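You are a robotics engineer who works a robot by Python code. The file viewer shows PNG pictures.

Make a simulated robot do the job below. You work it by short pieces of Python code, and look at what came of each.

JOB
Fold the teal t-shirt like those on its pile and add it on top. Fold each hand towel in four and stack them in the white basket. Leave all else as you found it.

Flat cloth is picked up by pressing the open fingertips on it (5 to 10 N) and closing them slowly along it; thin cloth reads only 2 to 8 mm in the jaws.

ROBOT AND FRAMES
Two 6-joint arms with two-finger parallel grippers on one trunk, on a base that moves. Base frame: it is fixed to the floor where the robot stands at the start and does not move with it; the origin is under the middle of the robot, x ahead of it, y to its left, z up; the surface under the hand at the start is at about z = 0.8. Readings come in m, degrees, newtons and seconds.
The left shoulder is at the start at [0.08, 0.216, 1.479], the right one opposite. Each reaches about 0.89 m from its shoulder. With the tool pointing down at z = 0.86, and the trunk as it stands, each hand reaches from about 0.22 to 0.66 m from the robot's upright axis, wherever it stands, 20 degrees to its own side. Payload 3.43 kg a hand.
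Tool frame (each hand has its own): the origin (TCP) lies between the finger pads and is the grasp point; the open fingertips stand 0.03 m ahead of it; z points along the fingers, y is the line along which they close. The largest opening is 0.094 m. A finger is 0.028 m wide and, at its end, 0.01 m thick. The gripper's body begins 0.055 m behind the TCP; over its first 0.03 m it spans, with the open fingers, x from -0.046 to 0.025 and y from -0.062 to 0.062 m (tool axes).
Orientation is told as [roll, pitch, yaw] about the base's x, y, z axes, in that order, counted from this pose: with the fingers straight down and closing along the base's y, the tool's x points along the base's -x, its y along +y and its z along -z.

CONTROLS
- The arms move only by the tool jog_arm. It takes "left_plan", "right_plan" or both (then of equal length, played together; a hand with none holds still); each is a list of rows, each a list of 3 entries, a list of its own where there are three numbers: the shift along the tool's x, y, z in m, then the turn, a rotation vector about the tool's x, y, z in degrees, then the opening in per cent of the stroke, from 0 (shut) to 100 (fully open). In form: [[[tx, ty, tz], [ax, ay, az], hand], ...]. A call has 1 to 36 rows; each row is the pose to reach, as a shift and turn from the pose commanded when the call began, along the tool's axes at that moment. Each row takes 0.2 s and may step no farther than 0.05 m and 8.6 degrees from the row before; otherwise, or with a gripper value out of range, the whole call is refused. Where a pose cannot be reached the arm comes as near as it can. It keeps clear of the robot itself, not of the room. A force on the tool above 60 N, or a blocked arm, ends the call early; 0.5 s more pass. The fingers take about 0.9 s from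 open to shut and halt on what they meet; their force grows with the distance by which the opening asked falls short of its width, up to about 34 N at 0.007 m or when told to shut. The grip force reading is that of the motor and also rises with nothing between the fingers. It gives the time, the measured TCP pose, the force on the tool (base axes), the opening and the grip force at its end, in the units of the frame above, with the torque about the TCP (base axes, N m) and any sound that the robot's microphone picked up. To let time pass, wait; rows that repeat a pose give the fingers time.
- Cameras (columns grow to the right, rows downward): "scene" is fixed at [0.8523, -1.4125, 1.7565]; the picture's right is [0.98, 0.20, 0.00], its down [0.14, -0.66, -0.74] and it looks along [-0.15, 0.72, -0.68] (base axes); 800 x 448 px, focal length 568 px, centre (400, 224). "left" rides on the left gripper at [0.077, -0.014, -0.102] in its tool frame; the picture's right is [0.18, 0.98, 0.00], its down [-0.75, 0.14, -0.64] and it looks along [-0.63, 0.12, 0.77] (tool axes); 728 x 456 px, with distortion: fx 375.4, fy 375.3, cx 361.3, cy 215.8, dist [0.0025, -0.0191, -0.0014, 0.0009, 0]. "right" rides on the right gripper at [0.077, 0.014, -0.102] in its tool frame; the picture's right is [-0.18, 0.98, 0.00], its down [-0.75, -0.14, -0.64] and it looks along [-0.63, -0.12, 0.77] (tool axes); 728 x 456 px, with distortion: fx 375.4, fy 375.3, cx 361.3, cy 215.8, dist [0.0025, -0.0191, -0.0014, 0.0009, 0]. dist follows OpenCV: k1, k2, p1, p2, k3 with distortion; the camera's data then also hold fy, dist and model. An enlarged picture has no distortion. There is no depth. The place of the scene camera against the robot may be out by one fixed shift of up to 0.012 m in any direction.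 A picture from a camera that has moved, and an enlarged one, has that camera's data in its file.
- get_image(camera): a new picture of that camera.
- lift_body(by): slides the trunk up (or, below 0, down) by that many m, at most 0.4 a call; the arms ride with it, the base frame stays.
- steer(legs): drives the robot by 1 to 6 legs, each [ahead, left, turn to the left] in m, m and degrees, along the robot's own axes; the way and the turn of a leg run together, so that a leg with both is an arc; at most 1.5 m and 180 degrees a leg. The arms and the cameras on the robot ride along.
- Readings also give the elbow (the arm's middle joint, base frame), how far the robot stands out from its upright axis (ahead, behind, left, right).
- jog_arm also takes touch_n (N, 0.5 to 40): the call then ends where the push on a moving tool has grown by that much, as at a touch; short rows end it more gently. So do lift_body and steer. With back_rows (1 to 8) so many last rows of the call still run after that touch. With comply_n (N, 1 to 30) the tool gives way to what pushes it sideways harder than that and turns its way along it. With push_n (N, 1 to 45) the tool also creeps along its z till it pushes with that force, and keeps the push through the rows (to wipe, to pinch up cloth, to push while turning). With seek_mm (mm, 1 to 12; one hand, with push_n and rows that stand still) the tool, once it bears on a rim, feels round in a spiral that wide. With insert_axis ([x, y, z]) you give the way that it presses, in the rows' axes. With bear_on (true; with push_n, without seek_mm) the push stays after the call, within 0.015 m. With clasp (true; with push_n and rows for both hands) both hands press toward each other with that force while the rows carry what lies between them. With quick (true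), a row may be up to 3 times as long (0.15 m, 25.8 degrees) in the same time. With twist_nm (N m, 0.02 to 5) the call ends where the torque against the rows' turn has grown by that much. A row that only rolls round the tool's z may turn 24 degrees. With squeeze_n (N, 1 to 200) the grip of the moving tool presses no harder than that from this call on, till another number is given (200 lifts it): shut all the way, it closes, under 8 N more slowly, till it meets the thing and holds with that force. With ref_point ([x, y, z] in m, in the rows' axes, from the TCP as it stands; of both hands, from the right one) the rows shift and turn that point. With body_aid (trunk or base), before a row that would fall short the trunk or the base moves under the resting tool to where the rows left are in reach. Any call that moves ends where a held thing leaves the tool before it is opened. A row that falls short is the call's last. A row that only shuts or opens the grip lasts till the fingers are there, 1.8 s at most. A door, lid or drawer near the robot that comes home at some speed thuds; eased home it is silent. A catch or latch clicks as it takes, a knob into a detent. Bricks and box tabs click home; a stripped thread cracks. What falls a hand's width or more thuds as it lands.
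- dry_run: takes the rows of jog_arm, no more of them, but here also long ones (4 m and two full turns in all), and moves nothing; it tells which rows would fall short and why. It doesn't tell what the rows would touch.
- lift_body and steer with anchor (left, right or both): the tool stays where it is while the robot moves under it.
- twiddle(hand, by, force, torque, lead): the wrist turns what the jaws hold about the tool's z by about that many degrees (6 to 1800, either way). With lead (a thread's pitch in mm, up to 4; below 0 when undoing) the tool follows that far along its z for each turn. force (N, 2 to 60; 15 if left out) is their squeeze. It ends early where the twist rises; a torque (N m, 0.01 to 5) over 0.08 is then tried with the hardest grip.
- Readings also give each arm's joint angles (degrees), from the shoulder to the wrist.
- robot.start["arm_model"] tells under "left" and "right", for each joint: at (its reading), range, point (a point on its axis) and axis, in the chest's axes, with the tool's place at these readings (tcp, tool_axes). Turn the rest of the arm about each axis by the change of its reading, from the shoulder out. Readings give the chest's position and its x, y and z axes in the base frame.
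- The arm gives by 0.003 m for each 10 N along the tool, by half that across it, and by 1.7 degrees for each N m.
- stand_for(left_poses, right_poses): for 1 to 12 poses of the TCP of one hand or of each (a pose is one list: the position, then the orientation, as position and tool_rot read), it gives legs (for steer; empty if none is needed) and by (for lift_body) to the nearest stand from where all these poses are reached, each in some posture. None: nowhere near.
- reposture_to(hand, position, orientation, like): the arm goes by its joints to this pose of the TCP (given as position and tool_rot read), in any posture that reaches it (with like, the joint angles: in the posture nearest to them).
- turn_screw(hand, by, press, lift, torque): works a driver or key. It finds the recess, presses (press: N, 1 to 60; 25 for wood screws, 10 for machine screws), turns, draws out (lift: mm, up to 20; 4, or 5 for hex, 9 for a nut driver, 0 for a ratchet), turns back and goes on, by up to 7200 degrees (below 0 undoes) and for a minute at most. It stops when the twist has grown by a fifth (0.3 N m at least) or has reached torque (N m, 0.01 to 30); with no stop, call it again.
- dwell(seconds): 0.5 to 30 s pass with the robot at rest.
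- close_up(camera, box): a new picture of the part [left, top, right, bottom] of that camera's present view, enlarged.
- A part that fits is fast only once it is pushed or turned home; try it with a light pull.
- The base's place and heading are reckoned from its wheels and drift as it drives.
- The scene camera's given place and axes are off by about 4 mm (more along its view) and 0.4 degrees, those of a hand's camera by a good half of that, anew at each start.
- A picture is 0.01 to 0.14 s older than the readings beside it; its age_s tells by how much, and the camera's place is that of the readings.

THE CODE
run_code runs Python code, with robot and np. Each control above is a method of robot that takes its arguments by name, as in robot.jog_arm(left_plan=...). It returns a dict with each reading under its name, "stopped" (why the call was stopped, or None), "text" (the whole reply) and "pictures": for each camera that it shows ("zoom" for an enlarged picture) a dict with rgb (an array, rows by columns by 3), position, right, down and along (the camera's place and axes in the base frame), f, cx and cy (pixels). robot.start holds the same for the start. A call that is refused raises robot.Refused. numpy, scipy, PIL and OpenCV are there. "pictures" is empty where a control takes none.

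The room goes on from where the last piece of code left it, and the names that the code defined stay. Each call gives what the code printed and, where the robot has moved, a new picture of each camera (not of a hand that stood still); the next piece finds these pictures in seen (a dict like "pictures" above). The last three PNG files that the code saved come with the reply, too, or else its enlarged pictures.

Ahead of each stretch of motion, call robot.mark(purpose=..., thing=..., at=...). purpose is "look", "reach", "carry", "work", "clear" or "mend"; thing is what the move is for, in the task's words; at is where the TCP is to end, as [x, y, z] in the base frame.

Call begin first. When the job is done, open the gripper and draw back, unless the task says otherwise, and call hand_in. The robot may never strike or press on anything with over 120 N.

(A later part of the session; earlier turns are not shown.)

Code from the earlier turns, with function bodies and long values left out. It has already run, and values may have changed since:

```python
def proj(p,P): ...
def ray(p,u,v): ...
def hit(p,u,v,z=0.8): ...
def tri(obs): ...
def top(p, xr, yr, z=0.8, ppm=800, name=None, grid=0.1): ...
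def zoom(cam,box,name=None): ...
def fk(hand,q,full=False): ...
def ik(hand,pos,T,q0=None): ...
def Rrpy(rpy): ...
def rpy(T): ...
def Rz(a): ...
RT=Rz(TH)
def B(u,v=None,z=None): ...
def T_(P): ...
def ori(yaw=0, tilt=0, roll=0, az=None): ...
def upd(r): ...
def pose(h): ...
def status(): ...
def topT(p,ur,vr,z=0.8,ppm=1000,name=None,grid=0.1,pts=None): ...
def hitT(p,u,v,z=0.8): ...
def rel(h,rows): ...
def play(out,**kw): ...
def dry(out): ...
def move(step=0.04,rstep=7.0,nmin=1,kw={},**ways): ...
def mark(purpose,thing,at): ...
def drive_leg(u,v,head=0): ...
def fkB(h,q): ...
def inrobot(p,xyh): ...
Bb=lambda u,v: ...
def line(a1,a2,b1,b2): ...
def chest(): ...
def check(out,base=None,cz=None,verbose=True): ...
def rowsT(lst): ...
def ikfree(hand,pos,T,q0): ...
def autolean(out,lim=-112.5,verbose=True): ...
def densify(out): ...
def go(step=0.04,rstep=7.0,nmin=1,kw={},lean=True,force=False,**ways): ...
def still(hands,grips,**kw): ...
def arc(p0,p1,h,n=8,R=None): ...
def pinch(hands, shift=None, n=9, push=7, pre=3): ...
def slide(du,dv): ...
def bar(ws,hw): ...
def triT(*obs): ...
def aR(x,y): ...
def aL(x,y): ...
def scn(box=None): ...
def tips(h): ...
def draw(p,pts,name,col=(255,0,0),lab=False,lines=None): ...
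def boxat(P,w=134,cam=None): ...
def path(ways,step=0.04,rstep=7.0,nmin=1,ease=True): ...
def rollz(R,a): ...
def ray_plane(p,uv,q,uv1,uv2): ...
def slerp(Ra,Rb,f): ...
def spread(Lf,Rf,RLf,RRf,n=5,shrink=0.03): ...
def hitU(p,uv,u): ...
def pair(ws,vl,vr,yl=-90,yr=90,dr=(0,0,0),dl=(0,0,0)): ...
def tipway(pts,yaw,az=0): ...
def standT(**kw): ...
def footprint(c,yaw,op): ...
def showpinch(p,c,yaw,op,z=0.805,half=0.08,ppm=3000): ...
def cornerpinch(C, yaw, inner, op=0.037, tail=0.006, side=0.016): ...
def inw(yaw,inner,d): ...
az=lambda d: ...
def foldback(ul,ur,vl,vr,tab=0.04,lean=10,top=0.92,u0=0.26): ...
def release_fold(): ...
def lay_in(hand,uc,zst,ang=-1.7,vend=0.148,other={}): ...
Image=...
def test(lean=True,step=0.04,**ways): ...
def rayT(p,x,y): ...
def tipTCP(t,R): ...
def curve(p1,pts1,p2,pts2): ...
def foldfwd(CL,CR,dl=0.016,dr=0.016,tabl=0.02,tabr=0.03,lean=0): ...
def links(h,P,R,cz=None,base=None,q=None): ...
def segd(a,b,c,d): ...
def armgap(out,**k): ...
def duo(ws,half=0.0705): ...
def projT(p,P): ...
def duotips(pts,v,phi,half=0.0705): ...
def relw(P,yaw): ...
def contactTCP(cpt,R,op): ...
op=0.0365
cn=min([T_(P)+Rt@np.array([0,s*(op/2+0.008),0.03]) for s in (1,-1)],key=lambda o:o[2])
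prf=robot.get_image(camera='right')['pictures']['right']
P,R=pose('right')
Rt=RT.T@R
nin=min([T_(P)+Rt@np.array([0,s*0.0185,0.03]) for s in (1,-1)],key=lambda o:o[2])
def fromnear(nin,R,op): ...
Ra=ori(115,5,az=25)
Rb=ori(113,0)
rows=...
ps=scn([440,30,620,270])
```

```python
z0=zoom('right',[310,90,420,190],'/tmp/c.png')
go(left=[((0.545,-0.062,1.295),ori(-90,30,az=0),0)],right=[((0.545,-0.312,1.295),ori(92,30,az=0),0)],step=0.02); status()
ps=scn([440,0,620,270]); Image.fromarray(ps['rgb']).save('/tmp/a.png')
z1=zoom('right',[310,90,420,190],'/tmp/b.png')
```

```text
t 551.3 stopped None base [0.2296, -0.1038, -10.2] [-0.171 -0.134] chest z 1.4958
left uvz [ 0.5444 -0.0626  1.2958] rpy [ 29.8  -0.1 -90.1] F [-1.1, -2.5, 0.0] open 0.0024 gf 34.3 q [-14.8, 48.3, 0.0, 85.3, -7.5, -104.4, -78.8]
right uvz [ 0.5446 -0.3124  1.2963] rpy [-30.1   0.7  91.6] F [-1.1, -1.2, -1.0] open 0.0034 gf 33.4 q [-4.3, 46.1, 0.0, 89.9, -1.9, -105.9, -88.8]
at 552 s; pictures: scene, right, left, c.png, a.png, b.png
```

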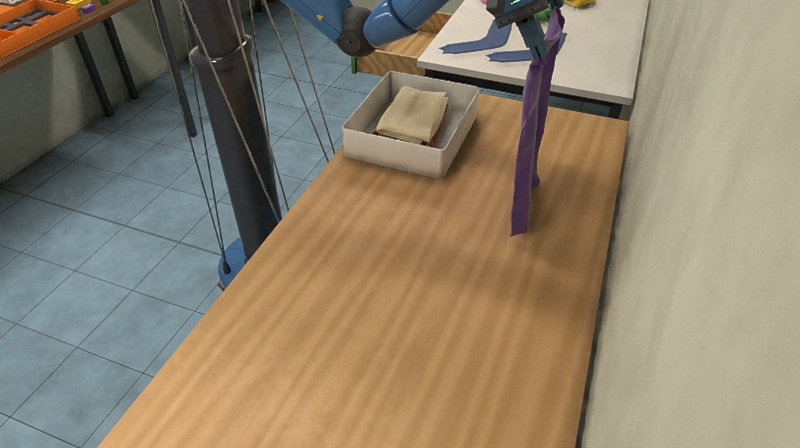

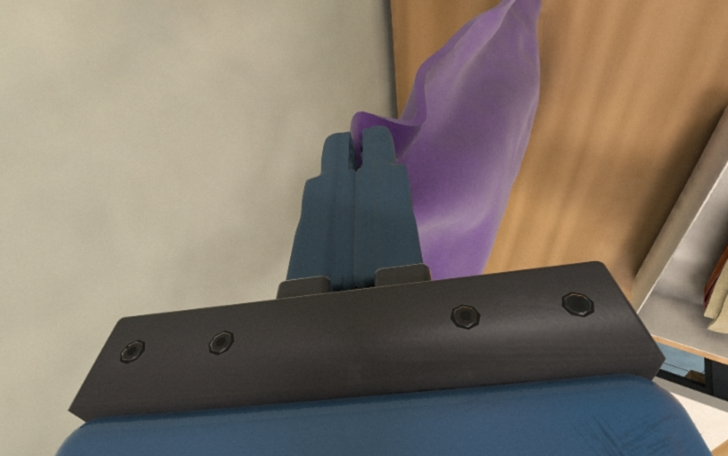

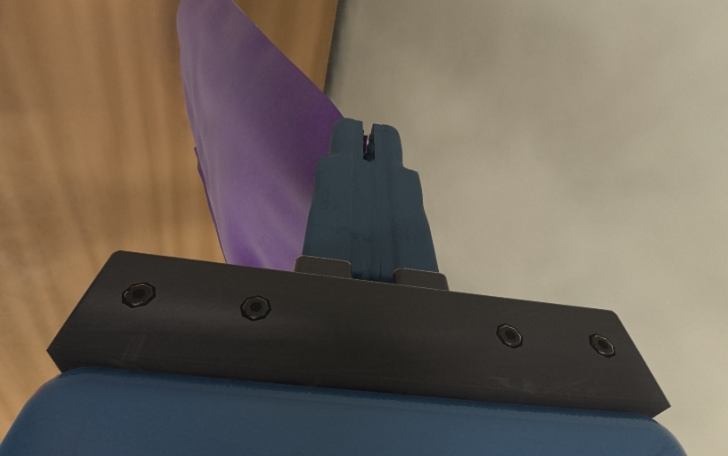

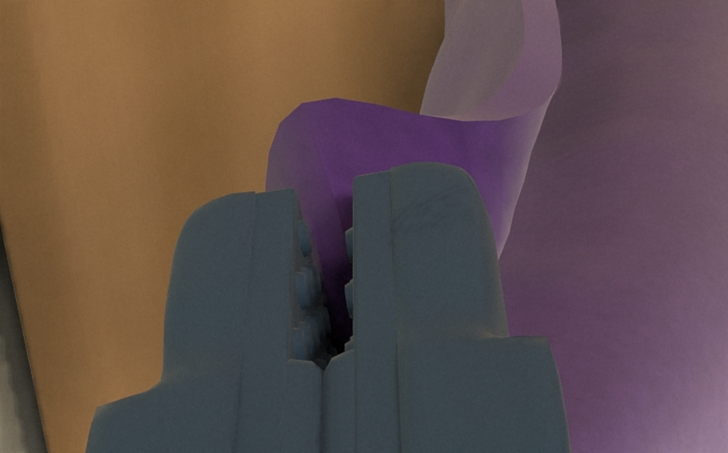

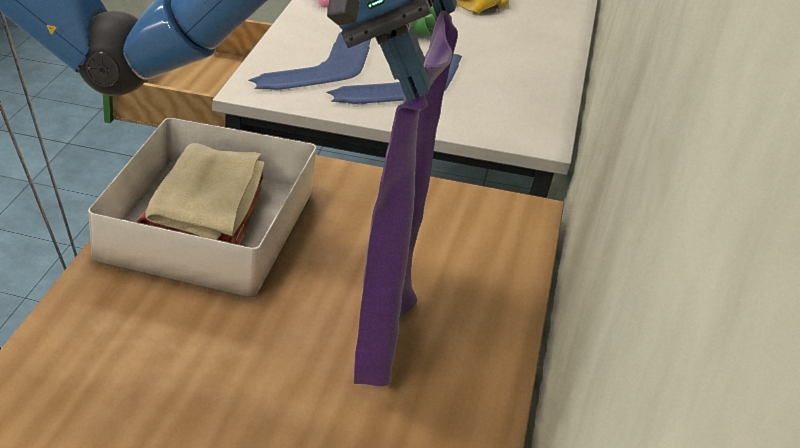

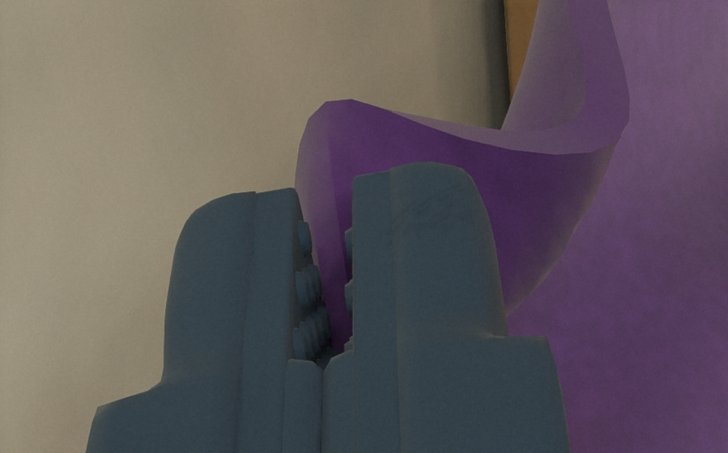

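```python
go(left=[((0.545,-0.062,1.297),ori(-90,26,az=0),0)],right=[((0.545,-0.331,1.297),ori(90,26,az=0),0)],step=0.008); status()
mark('carry','purple hand towel',(0.355,-0.59,1.297))
r=upd(robot.steer(legs=[drive_leg(-0.36,-0.395,0)])); print(r['stopped']); status()
import time; time.sleep(2.0)
ps=scn([300,30,520,330]); Image.fromarray(ps['rgb']).save('/tmp/a.png')
z1=zoom('right',[310,90,420,190],'/tmp/b.png'); zc=zoom('left',[340,115,400,175],'/tmp/c.png')
```

```text
t 555.9 stopped None base [0.2296, -0.1038, -10.2] [-0.171 -0.134] chest z 1.4958
left uvz [ 0.5452 -0.0613  1.2965] rpy [ 26.3  -0.2 -90.2] F [-0.9, -2.1, 0.7] open 0.0024 gf 33.7 q [-14.3, 50.4, 0.0, 82.0, -6.5, -106.8, -78.8]
right uvz [ 0.5449 -0.3297  1.2968] rpy [-26.1   0.   90. ] F [-0.3, -0.4, -0.5] open 0.0034 gf 33.6 q [-2.4, 48.4, 0.0, 86.5, -1.0, -108.8, -88.4]
None
t 558.8 stopped None base [0.0029, -0.3228, -9.7] [-0.358 -0.388] chest z 1.4957
left uvz [ 0.3579 -0.309   1.2954] rpy [ 26.2  -0.3 -89.7] F [-0.7, -3.4, 3.3] open 0.0024 gf 34.3 q [-14.3, 50.4, 0.0, 82.1, -6.4, -106.8, -78.8]
right uvz [ 0.3595 -0.5777  1.2963] rpy [-26.    0.2  90.4] F [-0.4, 1.3, 1.1] open 0.0034 gf 33.9 q [-2.4, 48.4, 0.0, 86.5, -1.1, -108.9, -88.4]
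at 562 s; pictures: scene, right, left, a.png, b.png, c.png
```

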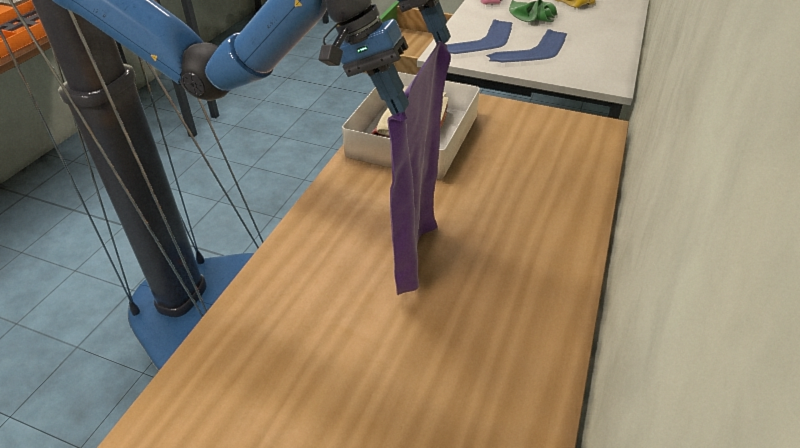

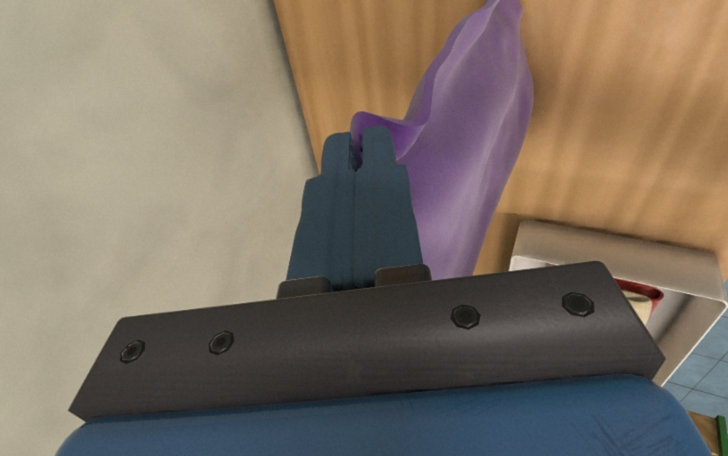

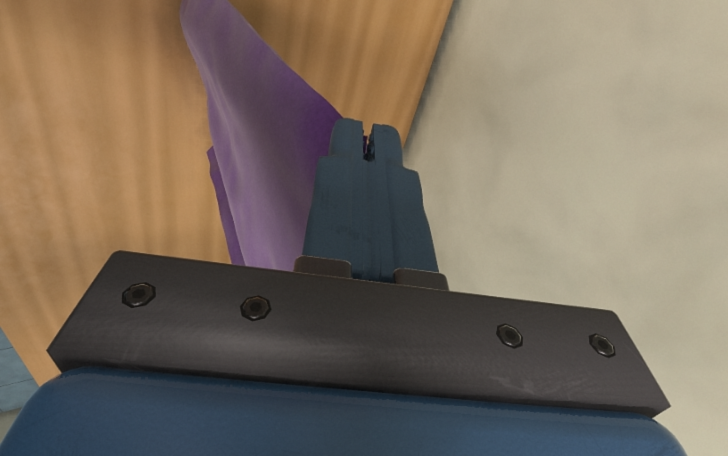

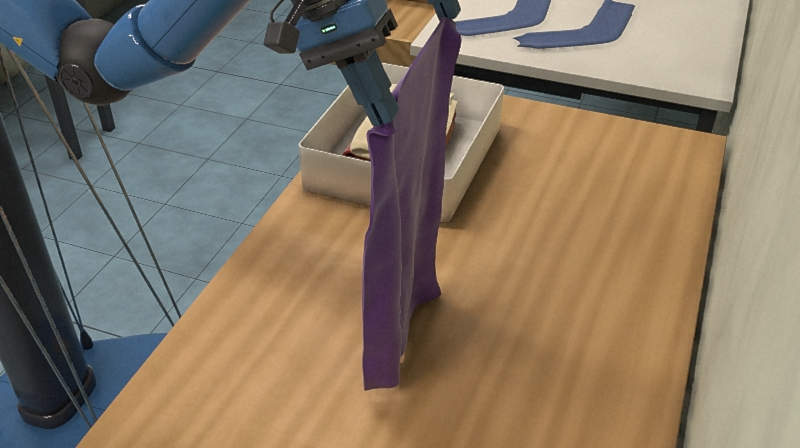

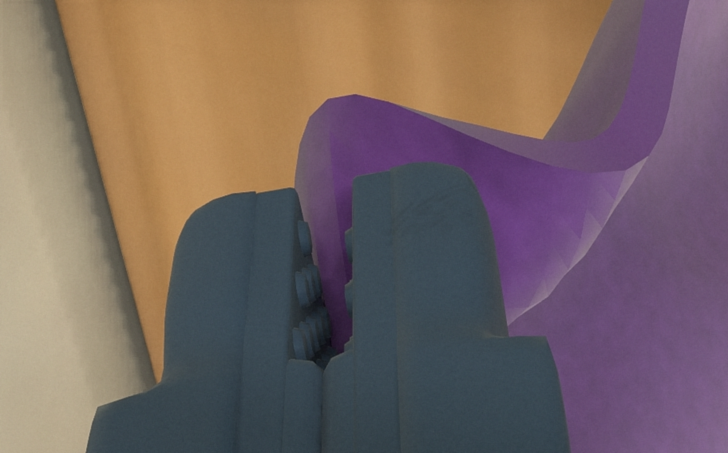

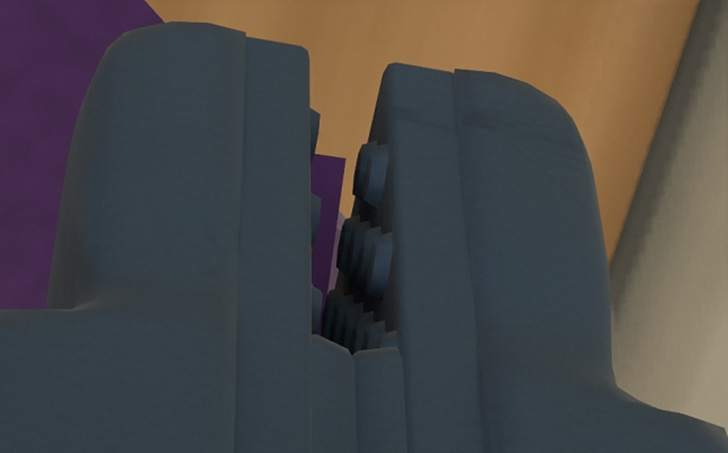

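```python
ps=scn([380,215,450,305]); Image.fromarray(ps['rgb']).save('/tmp/a.png')
z1=zoom('right',[400,0,560,130],'/tmp/b.png'); z2=zoom('left',[160,0,330,270],'/tmp/c.png')
```

```text
at 563 s; pictures: a.png, b.png, c.png
```

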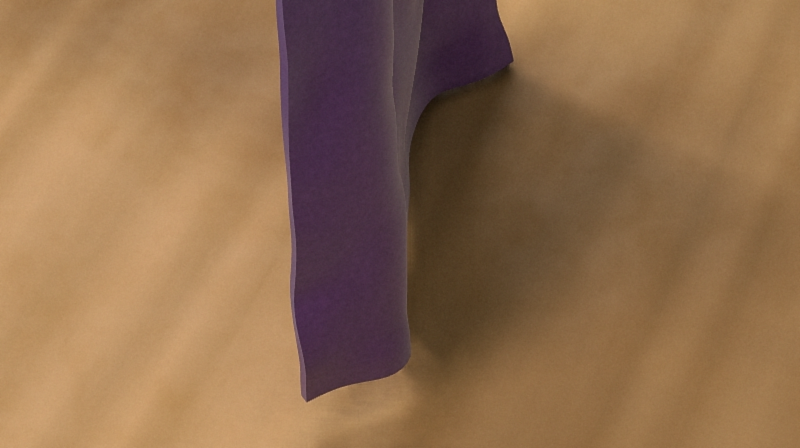

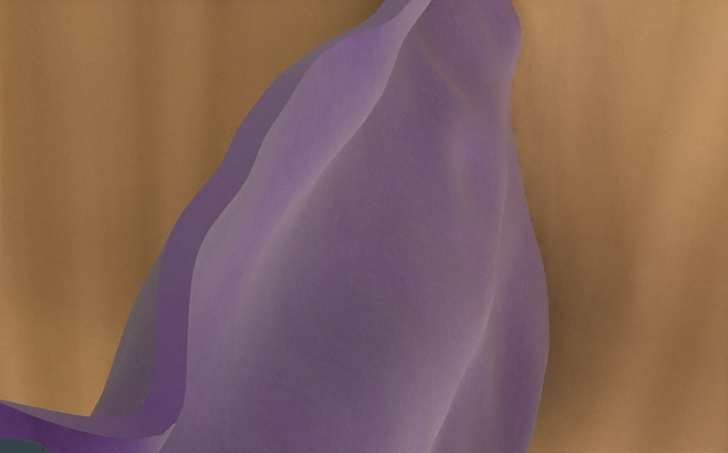

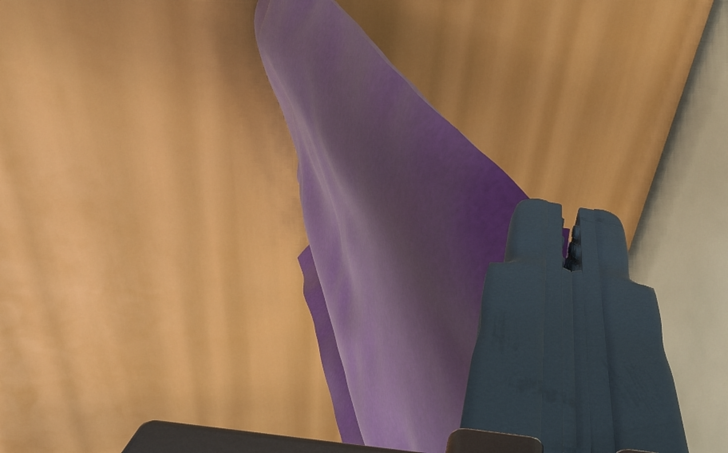

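```python
mark('work','purple hand towel',(0.36,-0.578,1.296))
go(right=[((0.3595,-0.578,1.296),ori(122,26,az=0),0)],step=0.01,rstep=7); status()
time.sleep(1.0)
ps=scn([360,100,470,305]); Image.fromarray(ps['rgb']).save('/tmp/a.png')
ps=scn([380,215,450,305]); Image.fromarray(ps['rgb']).save('/tmp/b.png')
```

```text
t 564.8 stopped None base [0.0016, -0.3246, -9.3] [-0.359 -0.39 ] chest z 1.4958
left uvz [ 0.356  -0.3127  1.2965] rpy [ 26.3  -0.2 -89.8] F [-2.0, -3.4, 1.7] open 0.0024 gf 34.1 q [-14.3, 50.4, 0.0, 82.1, -6.5, -106.8, -78.8]
right uvz [ 0.3576 -0.5809  1.2965] rpy [-22.6  13.2 119.1] F [-1.8, 1.2, -0.2] open 0.0034 gf 33.9 q [-2.4, 48.4, 0.0, 86.5, -1.0, -108.9, -119.7]
at 565 s; pictures: scene, right, a.png, b.png
```

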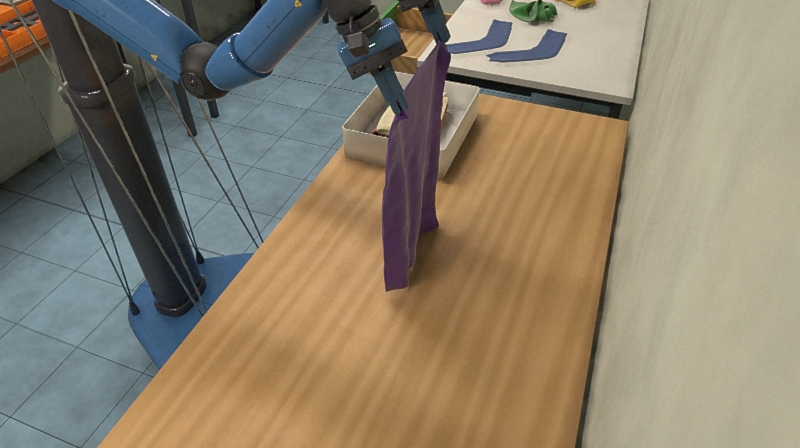

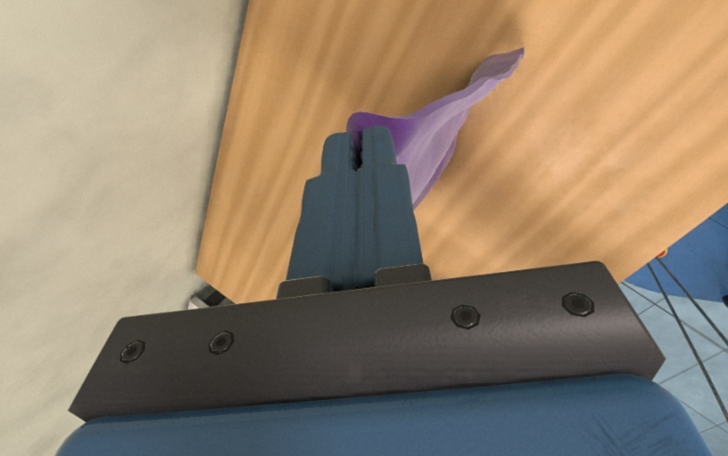

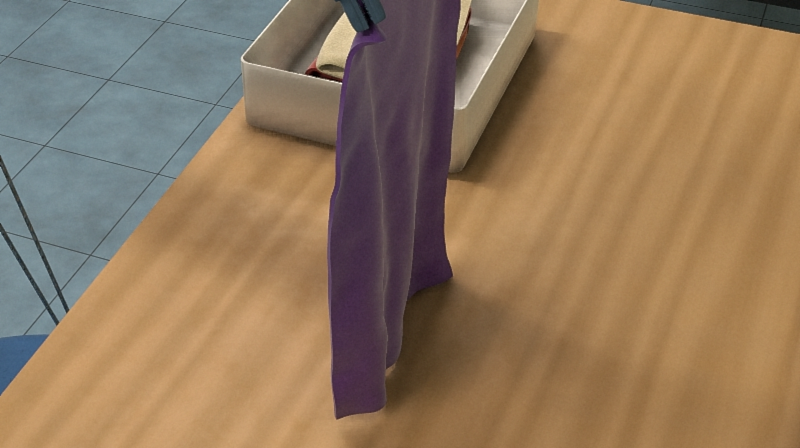

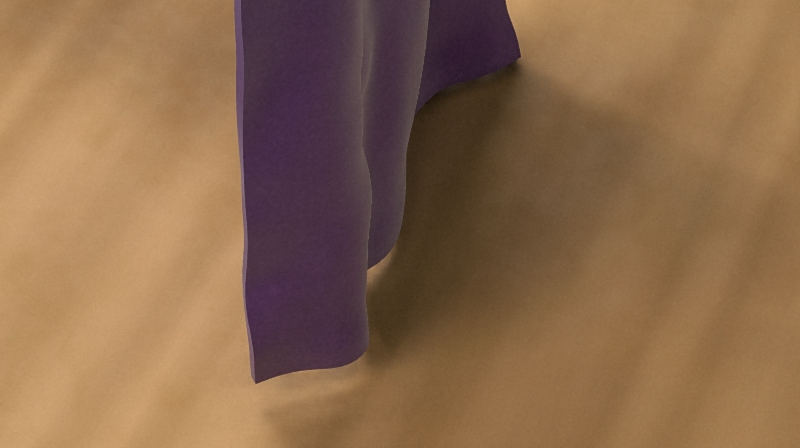

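```python
z1=zoom('right',[440,20,560,130],'/tmp/b.png'); pr=robot.get_image(camera='right')['pictures']['right']; pl=robot.get_image(camera='left')['pictures']['left']
print(triT((ps,256,382),(pr,523,48)))
for x,y in [(523,48),(490,58),(472,78)]: print(hitT(pr,x,y,0.825).round(3),hitT(pr,x,y,0.84).round(3))
for x,y in [(256,382),(310,369),(366,352),(370,268),(402,240),(418,108),(520,57)]: print((x,y),hitT(ps,x,y,0.82).round(3),hitT(ps,x,y,0.835).round(3))
```

```text
([0.3456, -0.5897, 0.833], [0.0048, 0.0048])
[ 0.341 -0.591  0.825] [ 0.341 -0.593  0.84 ]
[ 0.372 -0.562  0.825] [ 0.371 -0.565  0.84 ]
[ 0.38  -0.529  0.825] [ 0.379 -0.532  0.84 ]
(256, 382) [ 0.345 -0.577  0.82 ] [ 0.35  -0.589  0.835]
(310, 369) [ 0.364 -0.562  0.82 ] [ 0.369 -0.574  0.835]
(366, 352) [ 0.384 -0.544  0.82 ] [ 0.388 -0.556  0.835]
(370, 268) [ 0.368 -0.496  0.82 ] [ 0.372 -0.509  0.835]
(402, 240) [ 0.375 -0.474  0.82 ] [ 0.38  -0.488  0.835]
(418, 108) [ 0.352 -0.39   0.82 ] [ 0.357 -0.405  0.835]
(520, 57) [ 0.386 -0.338  0.82 ] [ 0.391 -0.354  0.835]
at 565 s; pictures: b.png
```

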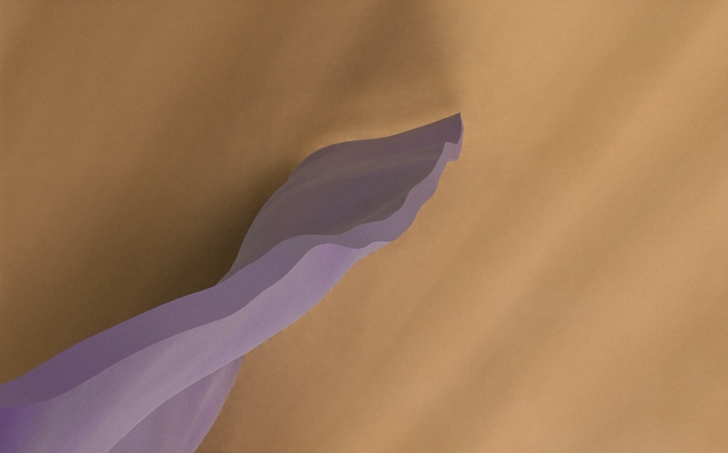

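```python
mark('work','purple hand towel',(0.092,-0.58,1.024))
lay=[(0.352,1.254,28),(0.295,1.222,30),(0.195,1.148,30),(0.12,1.06,27),(0.092,1.012,22)]
W=pair(lay,-0.312,-0.582,yl=-90,yr=110,dl=(0,0,0.034),dr=(0,0,0.012))
go(step=0.026,**W); status()
ps=scn([270,130,470,330]); Image.fromarray(ps['rgb']).save('/tmp/a.png')
topT(ps,(0.0,0.5),(-0.7,-0.2),z=0.803,ppm=1400,name='/tmp/b.png',grid=0.05)
```

```text
t 569.4 stopped None base [0.0016, -0.3246, -9.3] [-0.359 -0.39 ] chest z 1.4958
left uvz [ 0.0918 -0.3122  1.046 ] rpy [ 22.   -0.1 -89.9] F [-1.9, -4.6, -0.1] open 0.0024 gf 33.8 q [-25.1, -2.2, 0.0, 117.8, -9.1, -95.4, -67.4]
right uvz [ 0.0919 -0.5836  1.0238] rpy [-20.9   7.6 108.6] F [0.7, 2.0, 2.2] open 0.0034 gf 34.0 q [-4.3, -8.2, 0.0, 119.7, -1.8, -89.3, -105.9]
at 570 s; pictures: scene, right, left, a.png, b.png
```

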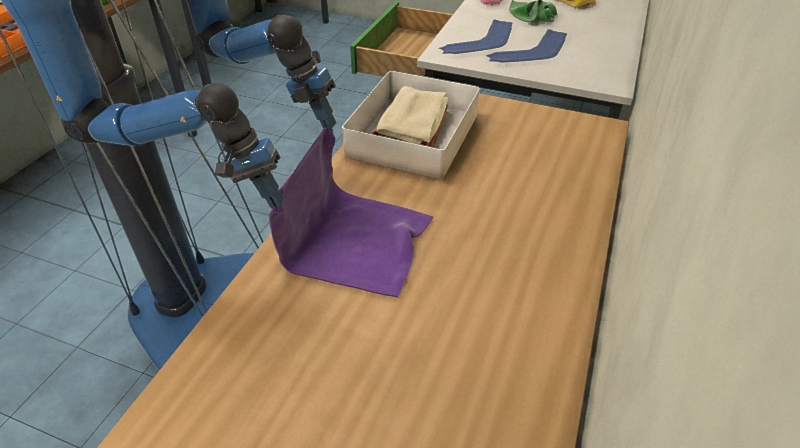

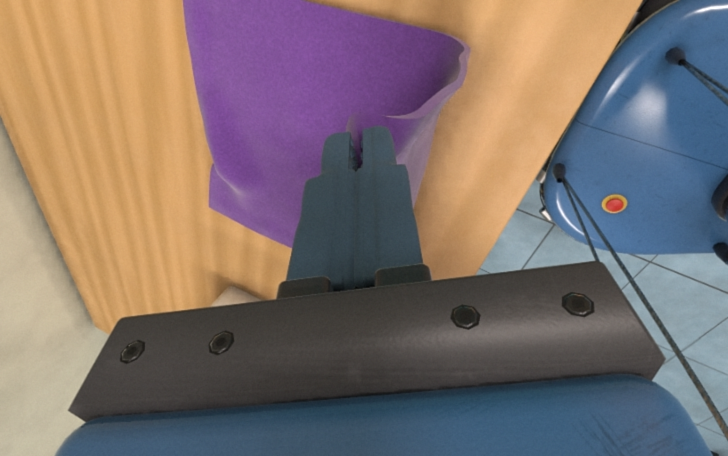

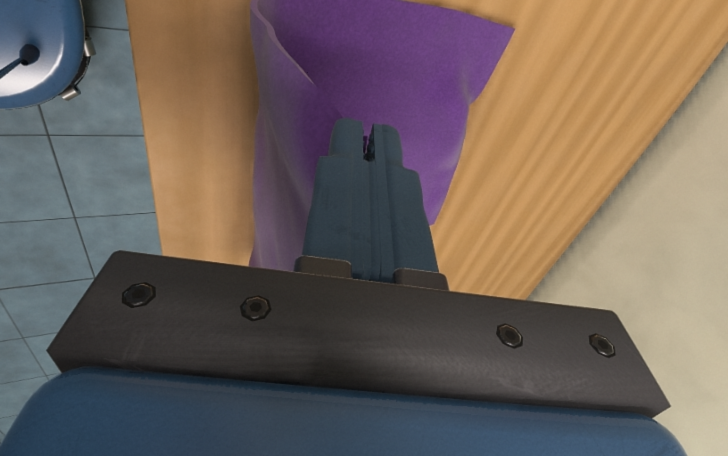

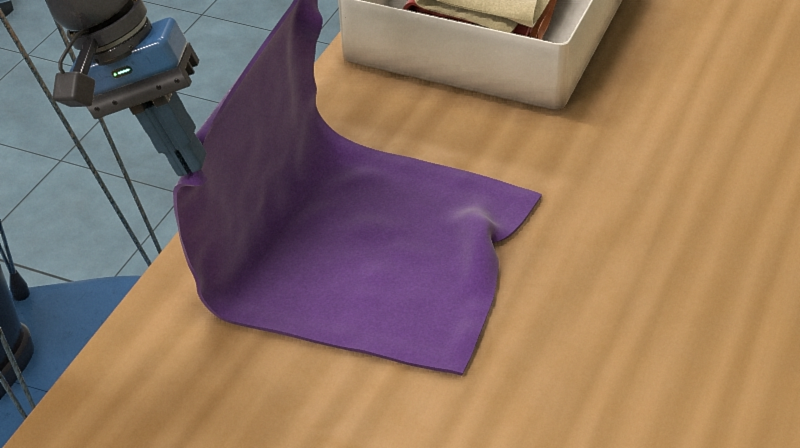

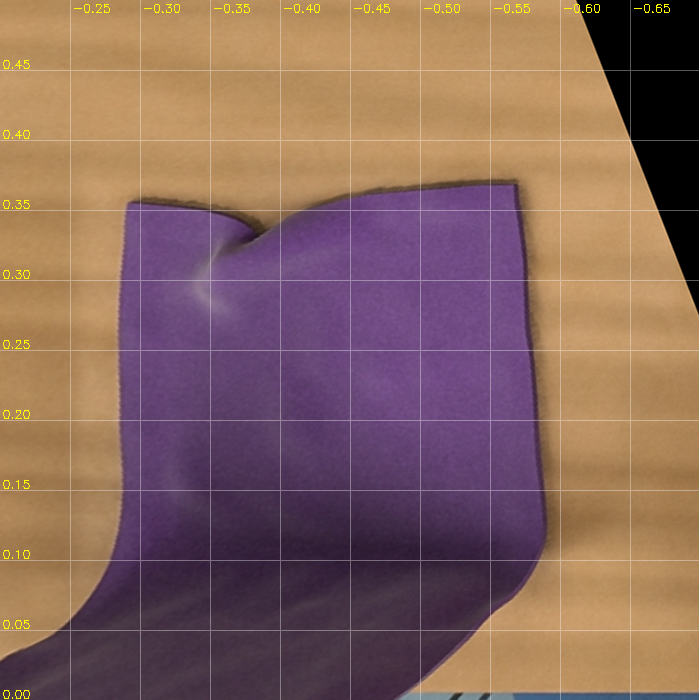

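```python
ps=scn([385,200,445,260]); Image.fromarray(ps['rgb']).save('/tmp/a.png')
z2=zoom('left',[420,10,540,170],'/tmp/c.png')
```

```text
at 570 s; pictures: a.png, c.png
```

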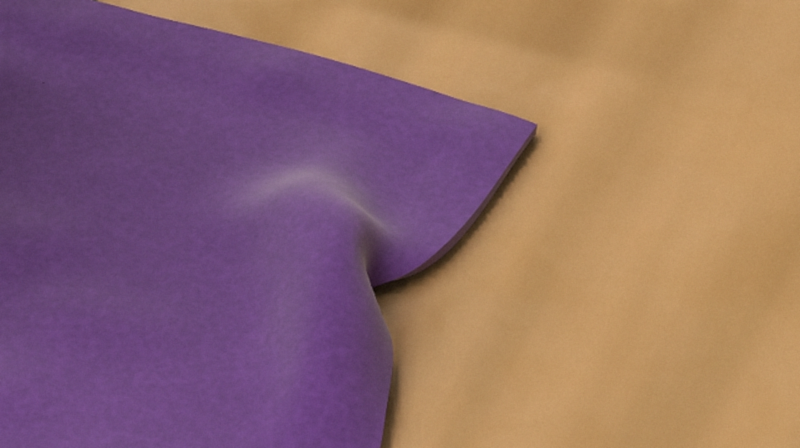

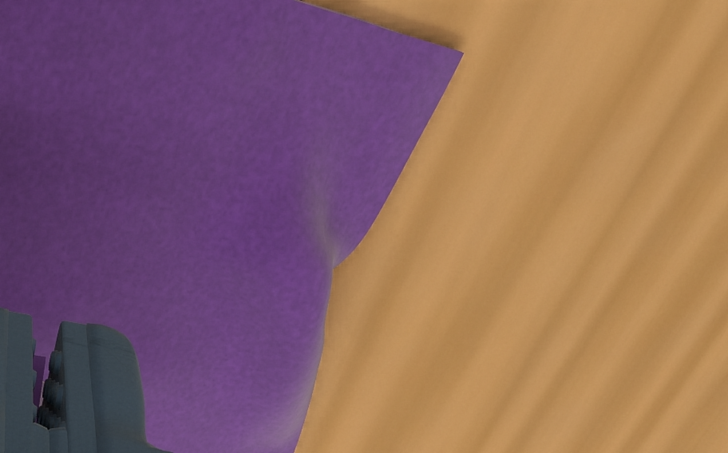

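```python
mark('work','purple hand towel',(-0.02,-0.584,1.024))
r=slide(-0.11,0); status()
ps=scn([230,130,470,330]); Image.fromarray(ps['rgb']).save('/tmp/a.png')
topT(ps,(-0.05,0.45),(-0.7,-0.2),z=0.803,ppm=1400,name='/tmp/b.png',grid=0.05)
```

```text
t 572.0 stopped None base [-0.1056, -0.3056, -9.5] [-0.468 -0.389] chest z 1.4958
left uvz [-0.021  -0.3125  1.0475] rpy [ 22.2  -0.1 -90. ] F [-1.0, -4.7, 0.7] open 0.0024 gf 34.0 q [-25.1, -2.2, 0.0, 117.8, -9.1, -95.4, -67.5]
right uvz [-0.021  -0.5838  1.0256] rpy [-21.2   7.6 108.5] F [-1.2, 2.3, 1.6] open 0.0034 gf 34.1 q [-4.3, -8.2, 0.0, 119.7, -1.8, -89.4, -105.9]
at 572 s; pictures: scene, right, left, a.png, b.png
```

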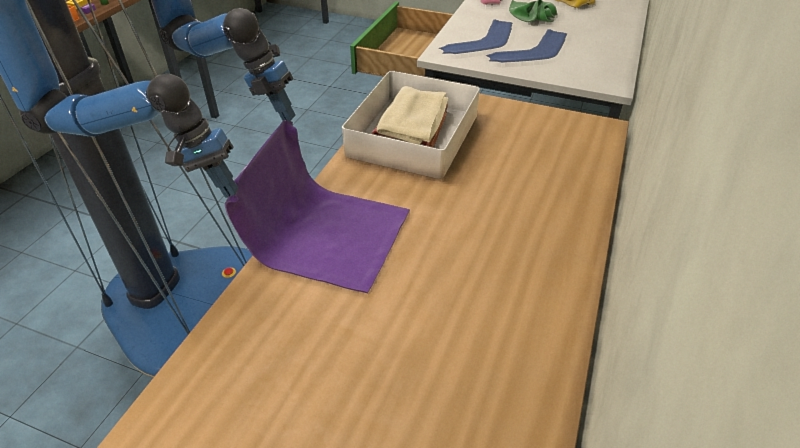

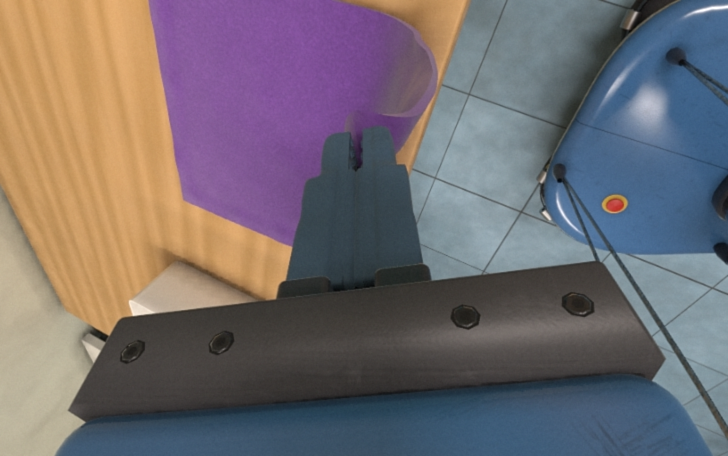

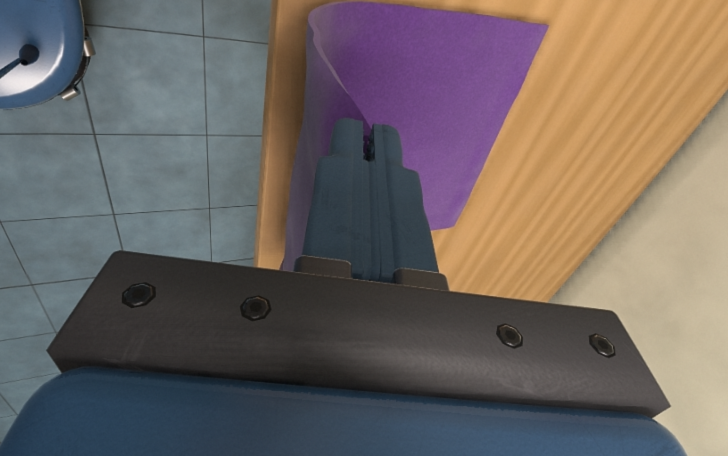

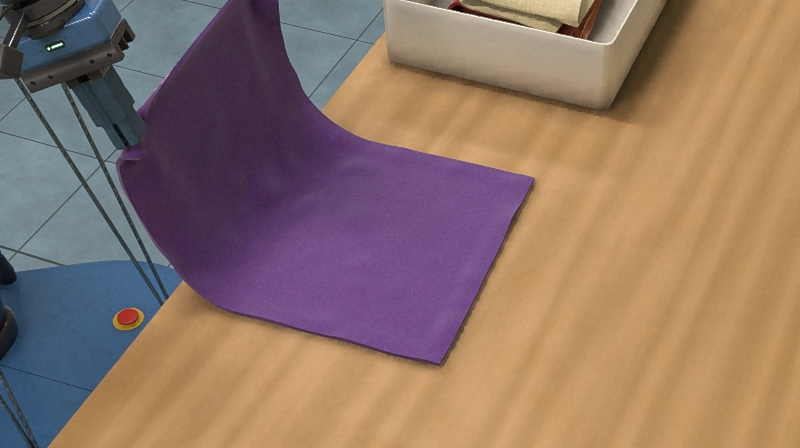

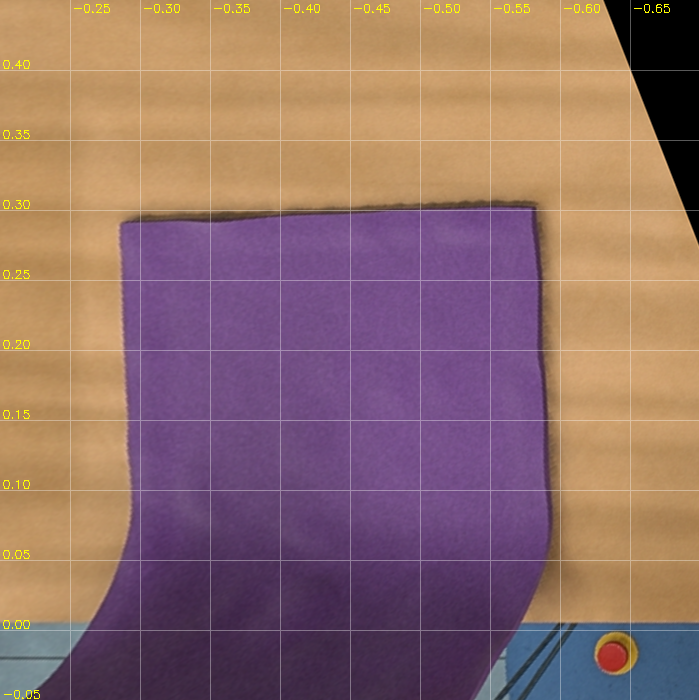

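```python
mark('work','purple hand towel',(0.255,-0.578,0.846))
r=slide(0.15,0); status()
pl=robot.get_image(camera='left')['pictures']['left']; pr=robot.get_image(camera='right')['pictures']['right']
Image.fromarray(np.hstack([topT(pl,(0.0,0.4),(-0.68,-0.22),z=0.804,ppm=1200,grid=0.05),topT(pr,(0.0,0.4),(-0.68,-0.22),z=0.804,ppm=1200,grid=0.05)])).save('/tmp/a.png')
ps=scn([250,110,440,310]); Image.fromarray(ps['rgb']).save('/tmp/b.png')
```

```text
t 574.2 stopped None base [0.0424, -0.3309, -9.4] [-0.318 -0.389] chest z 1.4957
left uvz [ 0.1379 -0.3116  1.0447] rpy [ 21.8  -0.1 -89.9] F [-0.2, -3.4, 0.9] open 0.0024 gf 33.4 q [-25.1, -2.1, 0.0, 117.7, -9.1, -95.5, -67.4]
right uvz [ 0.1379 -0.5822  1.0228] rpy [-20.8   7.5 108.7] F [1.3, 0.9, 1.9] open 0.0034 gf 34.1 q [-4.4, -8.1, 0.0, 119.7, -1.9, -89.4, -105.8]
at 575 s; pictures: scene, right, left, a.png, b.png
```

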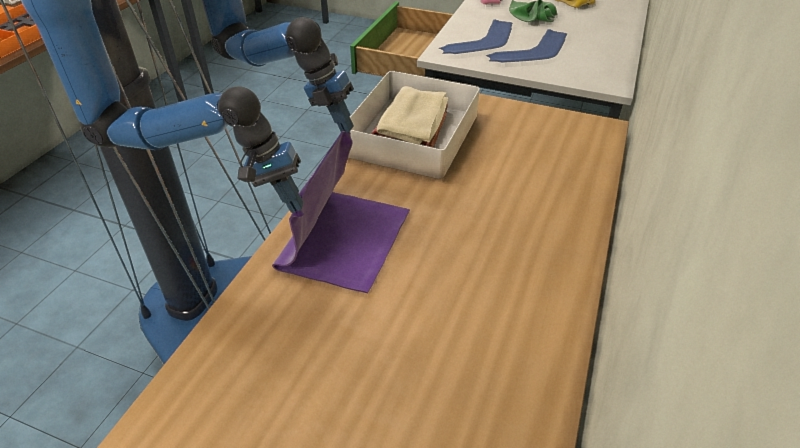

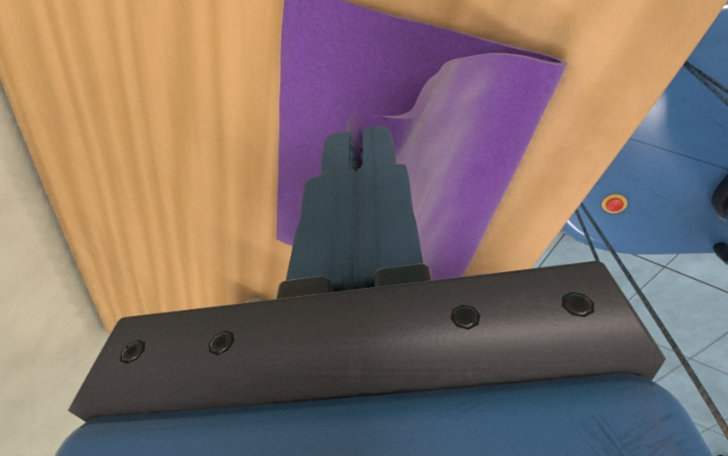

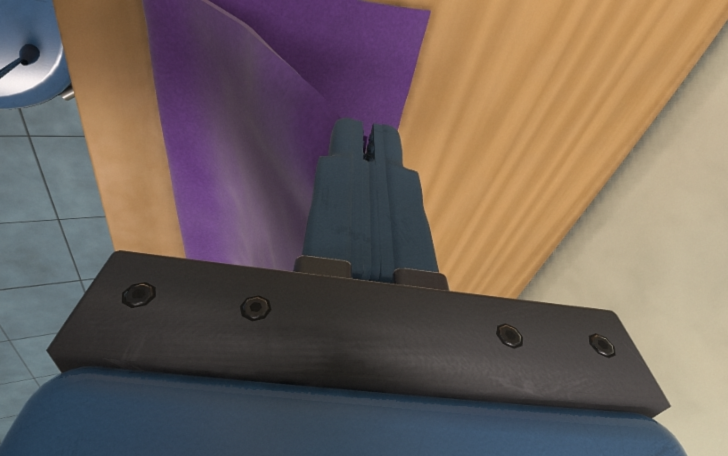

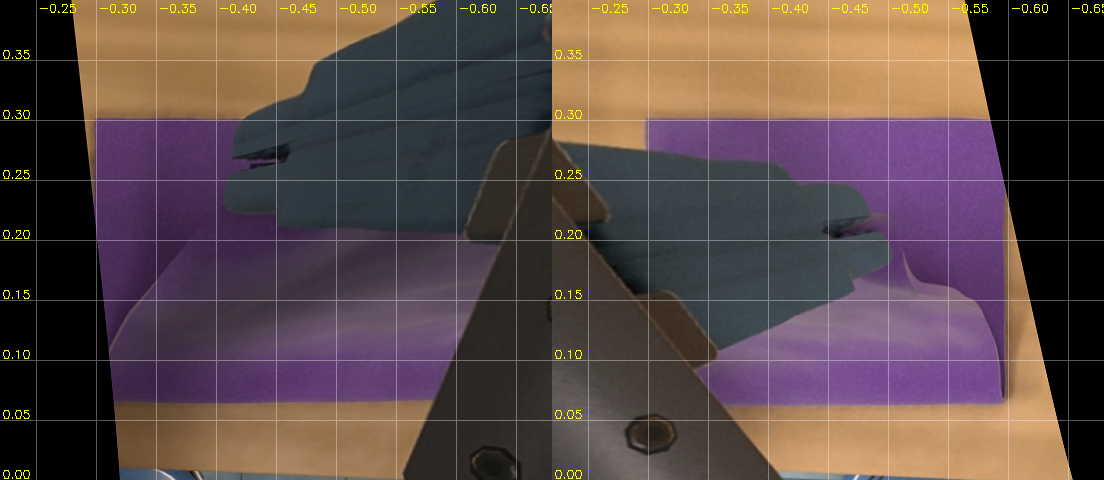

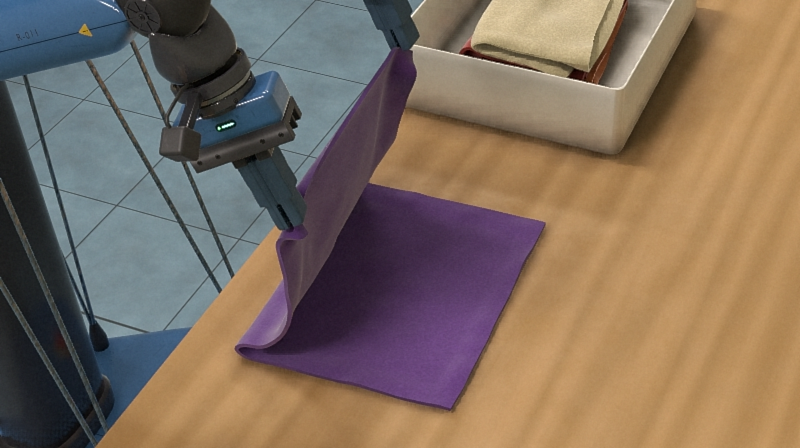

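```python
CL=np.array([0.302,-0.30]); CR=np.array([0.302,-0.595])
W={}
for h,C,dv,tab,yaw in(('left',CL,-0.009,0.016,-90),('right',CR,0.016,0.036,100)):
    e=C[0]-tab; v=C[1]+dv
    W[h]=tipway([((e-0.07,v,0.94),14),((e-0.02,v,0.88),9),((e+0.003,v,0.84),5),((e,v,0.817),5)],yaw)
go(step=0.022,lean=False,**W); status()
ps=scn([250,160,440,310]); Image.fromarray(ps['rgb']).save('/tmp/b.png')
```

```text
t 579.5 stopped None base [0.0422, -0.3308, -9.4] [-0.318 -0.389] chest z 1.4958
left uvz [ 0.2812 -0.3088  0.8493] rpy [  5.7  -0.1 -90.2] F [-0.7, -3.1, 1.8] open 0.0024 gf 33.6 q [-15.3, 37.9, 0.0, 24.7, -1.6, -57.0, -74.3]
right uvz [ 0.2614 -0.5789  0.849 ] rpy [ -5.2   1.1 100. ] F [2.0, 2.0, 1.0] open 0.0034 gf 34.3 q [-3.0, 25.1, 0.0, 47.4, -0.5, -67.3, -96.7]
at 579 s; pictures: scene, right, left, b.png
```

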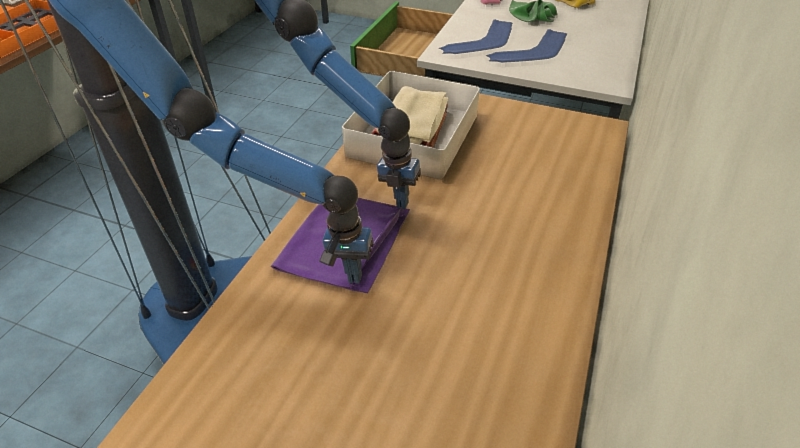

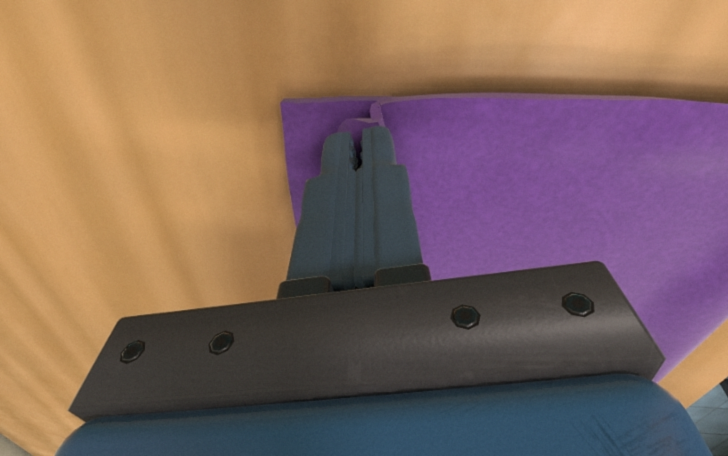

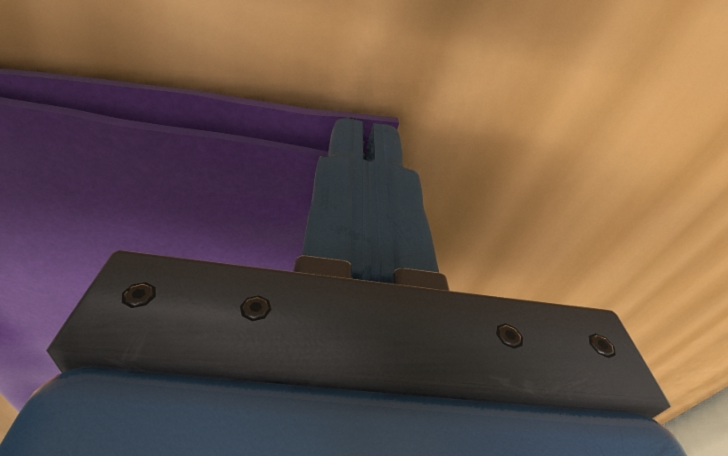

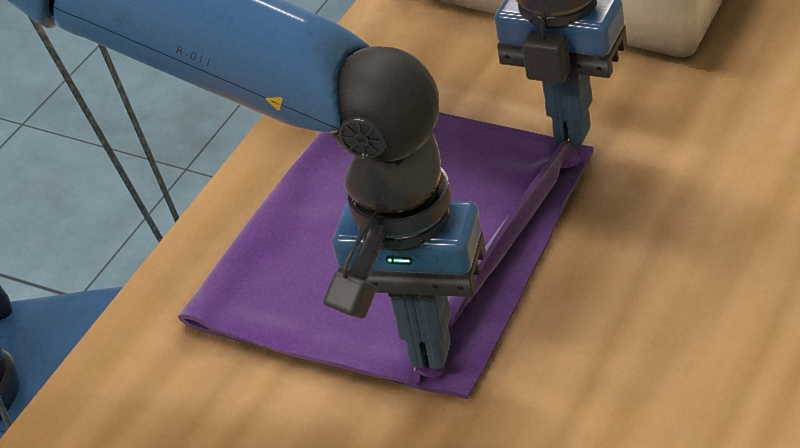

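```python
L0=T_(pose('left')[0])+[0.013,0,0.002];R0_=T_(pose('right')[0])+[0.02,0,0.002]
go(left=[(L0,ori(-90,6,az=0),0)],right=[(R0_,ori(100,6,az=0),0)],step=0.008,lean=False)
ps=scn([250,160,440,310]); Image.fromarray(ps['rgb']).save('/tmp/b.png')
mark('clear','purple hand towel',(0.27,-0.575,0.94))
def relw(P,yaw): return [(P+[0.003,0,0.001],ori(yaw,7,az=0),25),(P+[0.011,0,0.003],ori(yaw,9,az=0),52),(P+[0.014,0,0.03],ori(yaw,8,az=0),55)]
go(left=relw(L0,-90),right=relw(R0_,100),step=0.007,lean=False)
go(left=[((0.28,-0.33,0.94),ori(-100,2,az=0),70)],right=[((0.255,-0.57,0.94),ori(80,2,az=0),70)],step=0.03,lean=False)
status()
ps=scn([250,160,440,310]); Image.fromarray(ps['rgb']).save('/tmp/a.png')
```

```text
DRY: left hand would fall short: row 3, 4 (row 3: the arm is stretched; short by 0.006 m and 0.0 degrees; the last pose is in reach with the trunk moved by -0.1 m; with body_aid the robot looks for a place from which the rows are in reach)
Traceback (most recent call last):
  File "code217", line 2, in <module>
    go(left=[(L0,ori(-90,6,az=0),0)],right=[(R0_,ori(100,6,az=0),0)],step=0.008,lean=False)
    ~~^^^^^^^^^^^^^^^^^^^^^^^^^^^^^^^^^^^^^^^^^^^^^^^^^^^^^^^^^^^^^^^^^^^^^^^^^^^^^^^^^^^^^
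  File "code12", line 50, in go
    if not force: raise RuntimeError('not in reach')
                  ^^^^^^^^^^^^^^^^^^^^^^^^^^^^^^^^^^
RuntimeError: not in reach
at 579 s; pictures: scene
```

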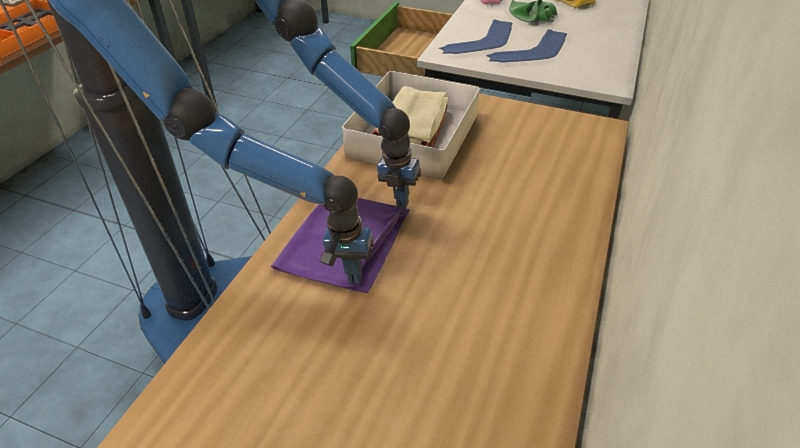

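```python
mark('work','purple hand towel',R0_)
go(left=[(L0,ori(-90,10,az=0),0)],right=[(R0_,ori(100,5,az=0),0)],step=0.008,lean=False)
ps=scn([250,160,440,310]); Image.fromarray(ps['rgb']).save('/tmp/b.png')
mark('clear','purple hand towel',(0.255,-0.57,0.94))
def relw(P,yaw,t): return [(P+[0.003,0,0.002],ori(yaw,t,az=0),25),(P+[0.011,0,0.005],ori(yaw,t+3,az=0),52),(P+[0.014,0,0.03],ori(yaw,t+1,az=0),55)]
go(left=relw(L0,-90,11),right=relw(R0_,100,6),step=0.007,lean=False)
go(left=[((0.28,-0.33,0.94),ori(-100,2,az=0),70)],right=[((0.255,-0.57,0.94),ori(80,2,az=0),70)],step=0.03,lean=False)
status()
ps=scn([250,160,440,310]); Image.fromarray(ps['rgb']).save('/tmp/a.png')
```

```text
t 584.6 stopped None base [0.0423, -0.3308, -9.4] [-0.318 -0.389] chest z 1.4958
left uvz [ 0.2801 -0.3306  0.9401] rpy [   1.5    0.6 -100.4] F [0.3, -0.8, 1.7] open 0.0667 gf 0.1 q [-17.3, 31.5, 0.0, 54.1, -0.7, -84.2, -83.2]
right uvz [ 0.255  -0.5702  0.9407] rpy [-2.  -0.3 80.2] F [-0.6, 0.6, 1.7] open 0.0655 gf 0.0 q [-4.0, 21.2, 0.0, 70.9, -0.2, -90.0, -76.1]
at 585 s; pictures: scene, right, left, b.png, a.png
```

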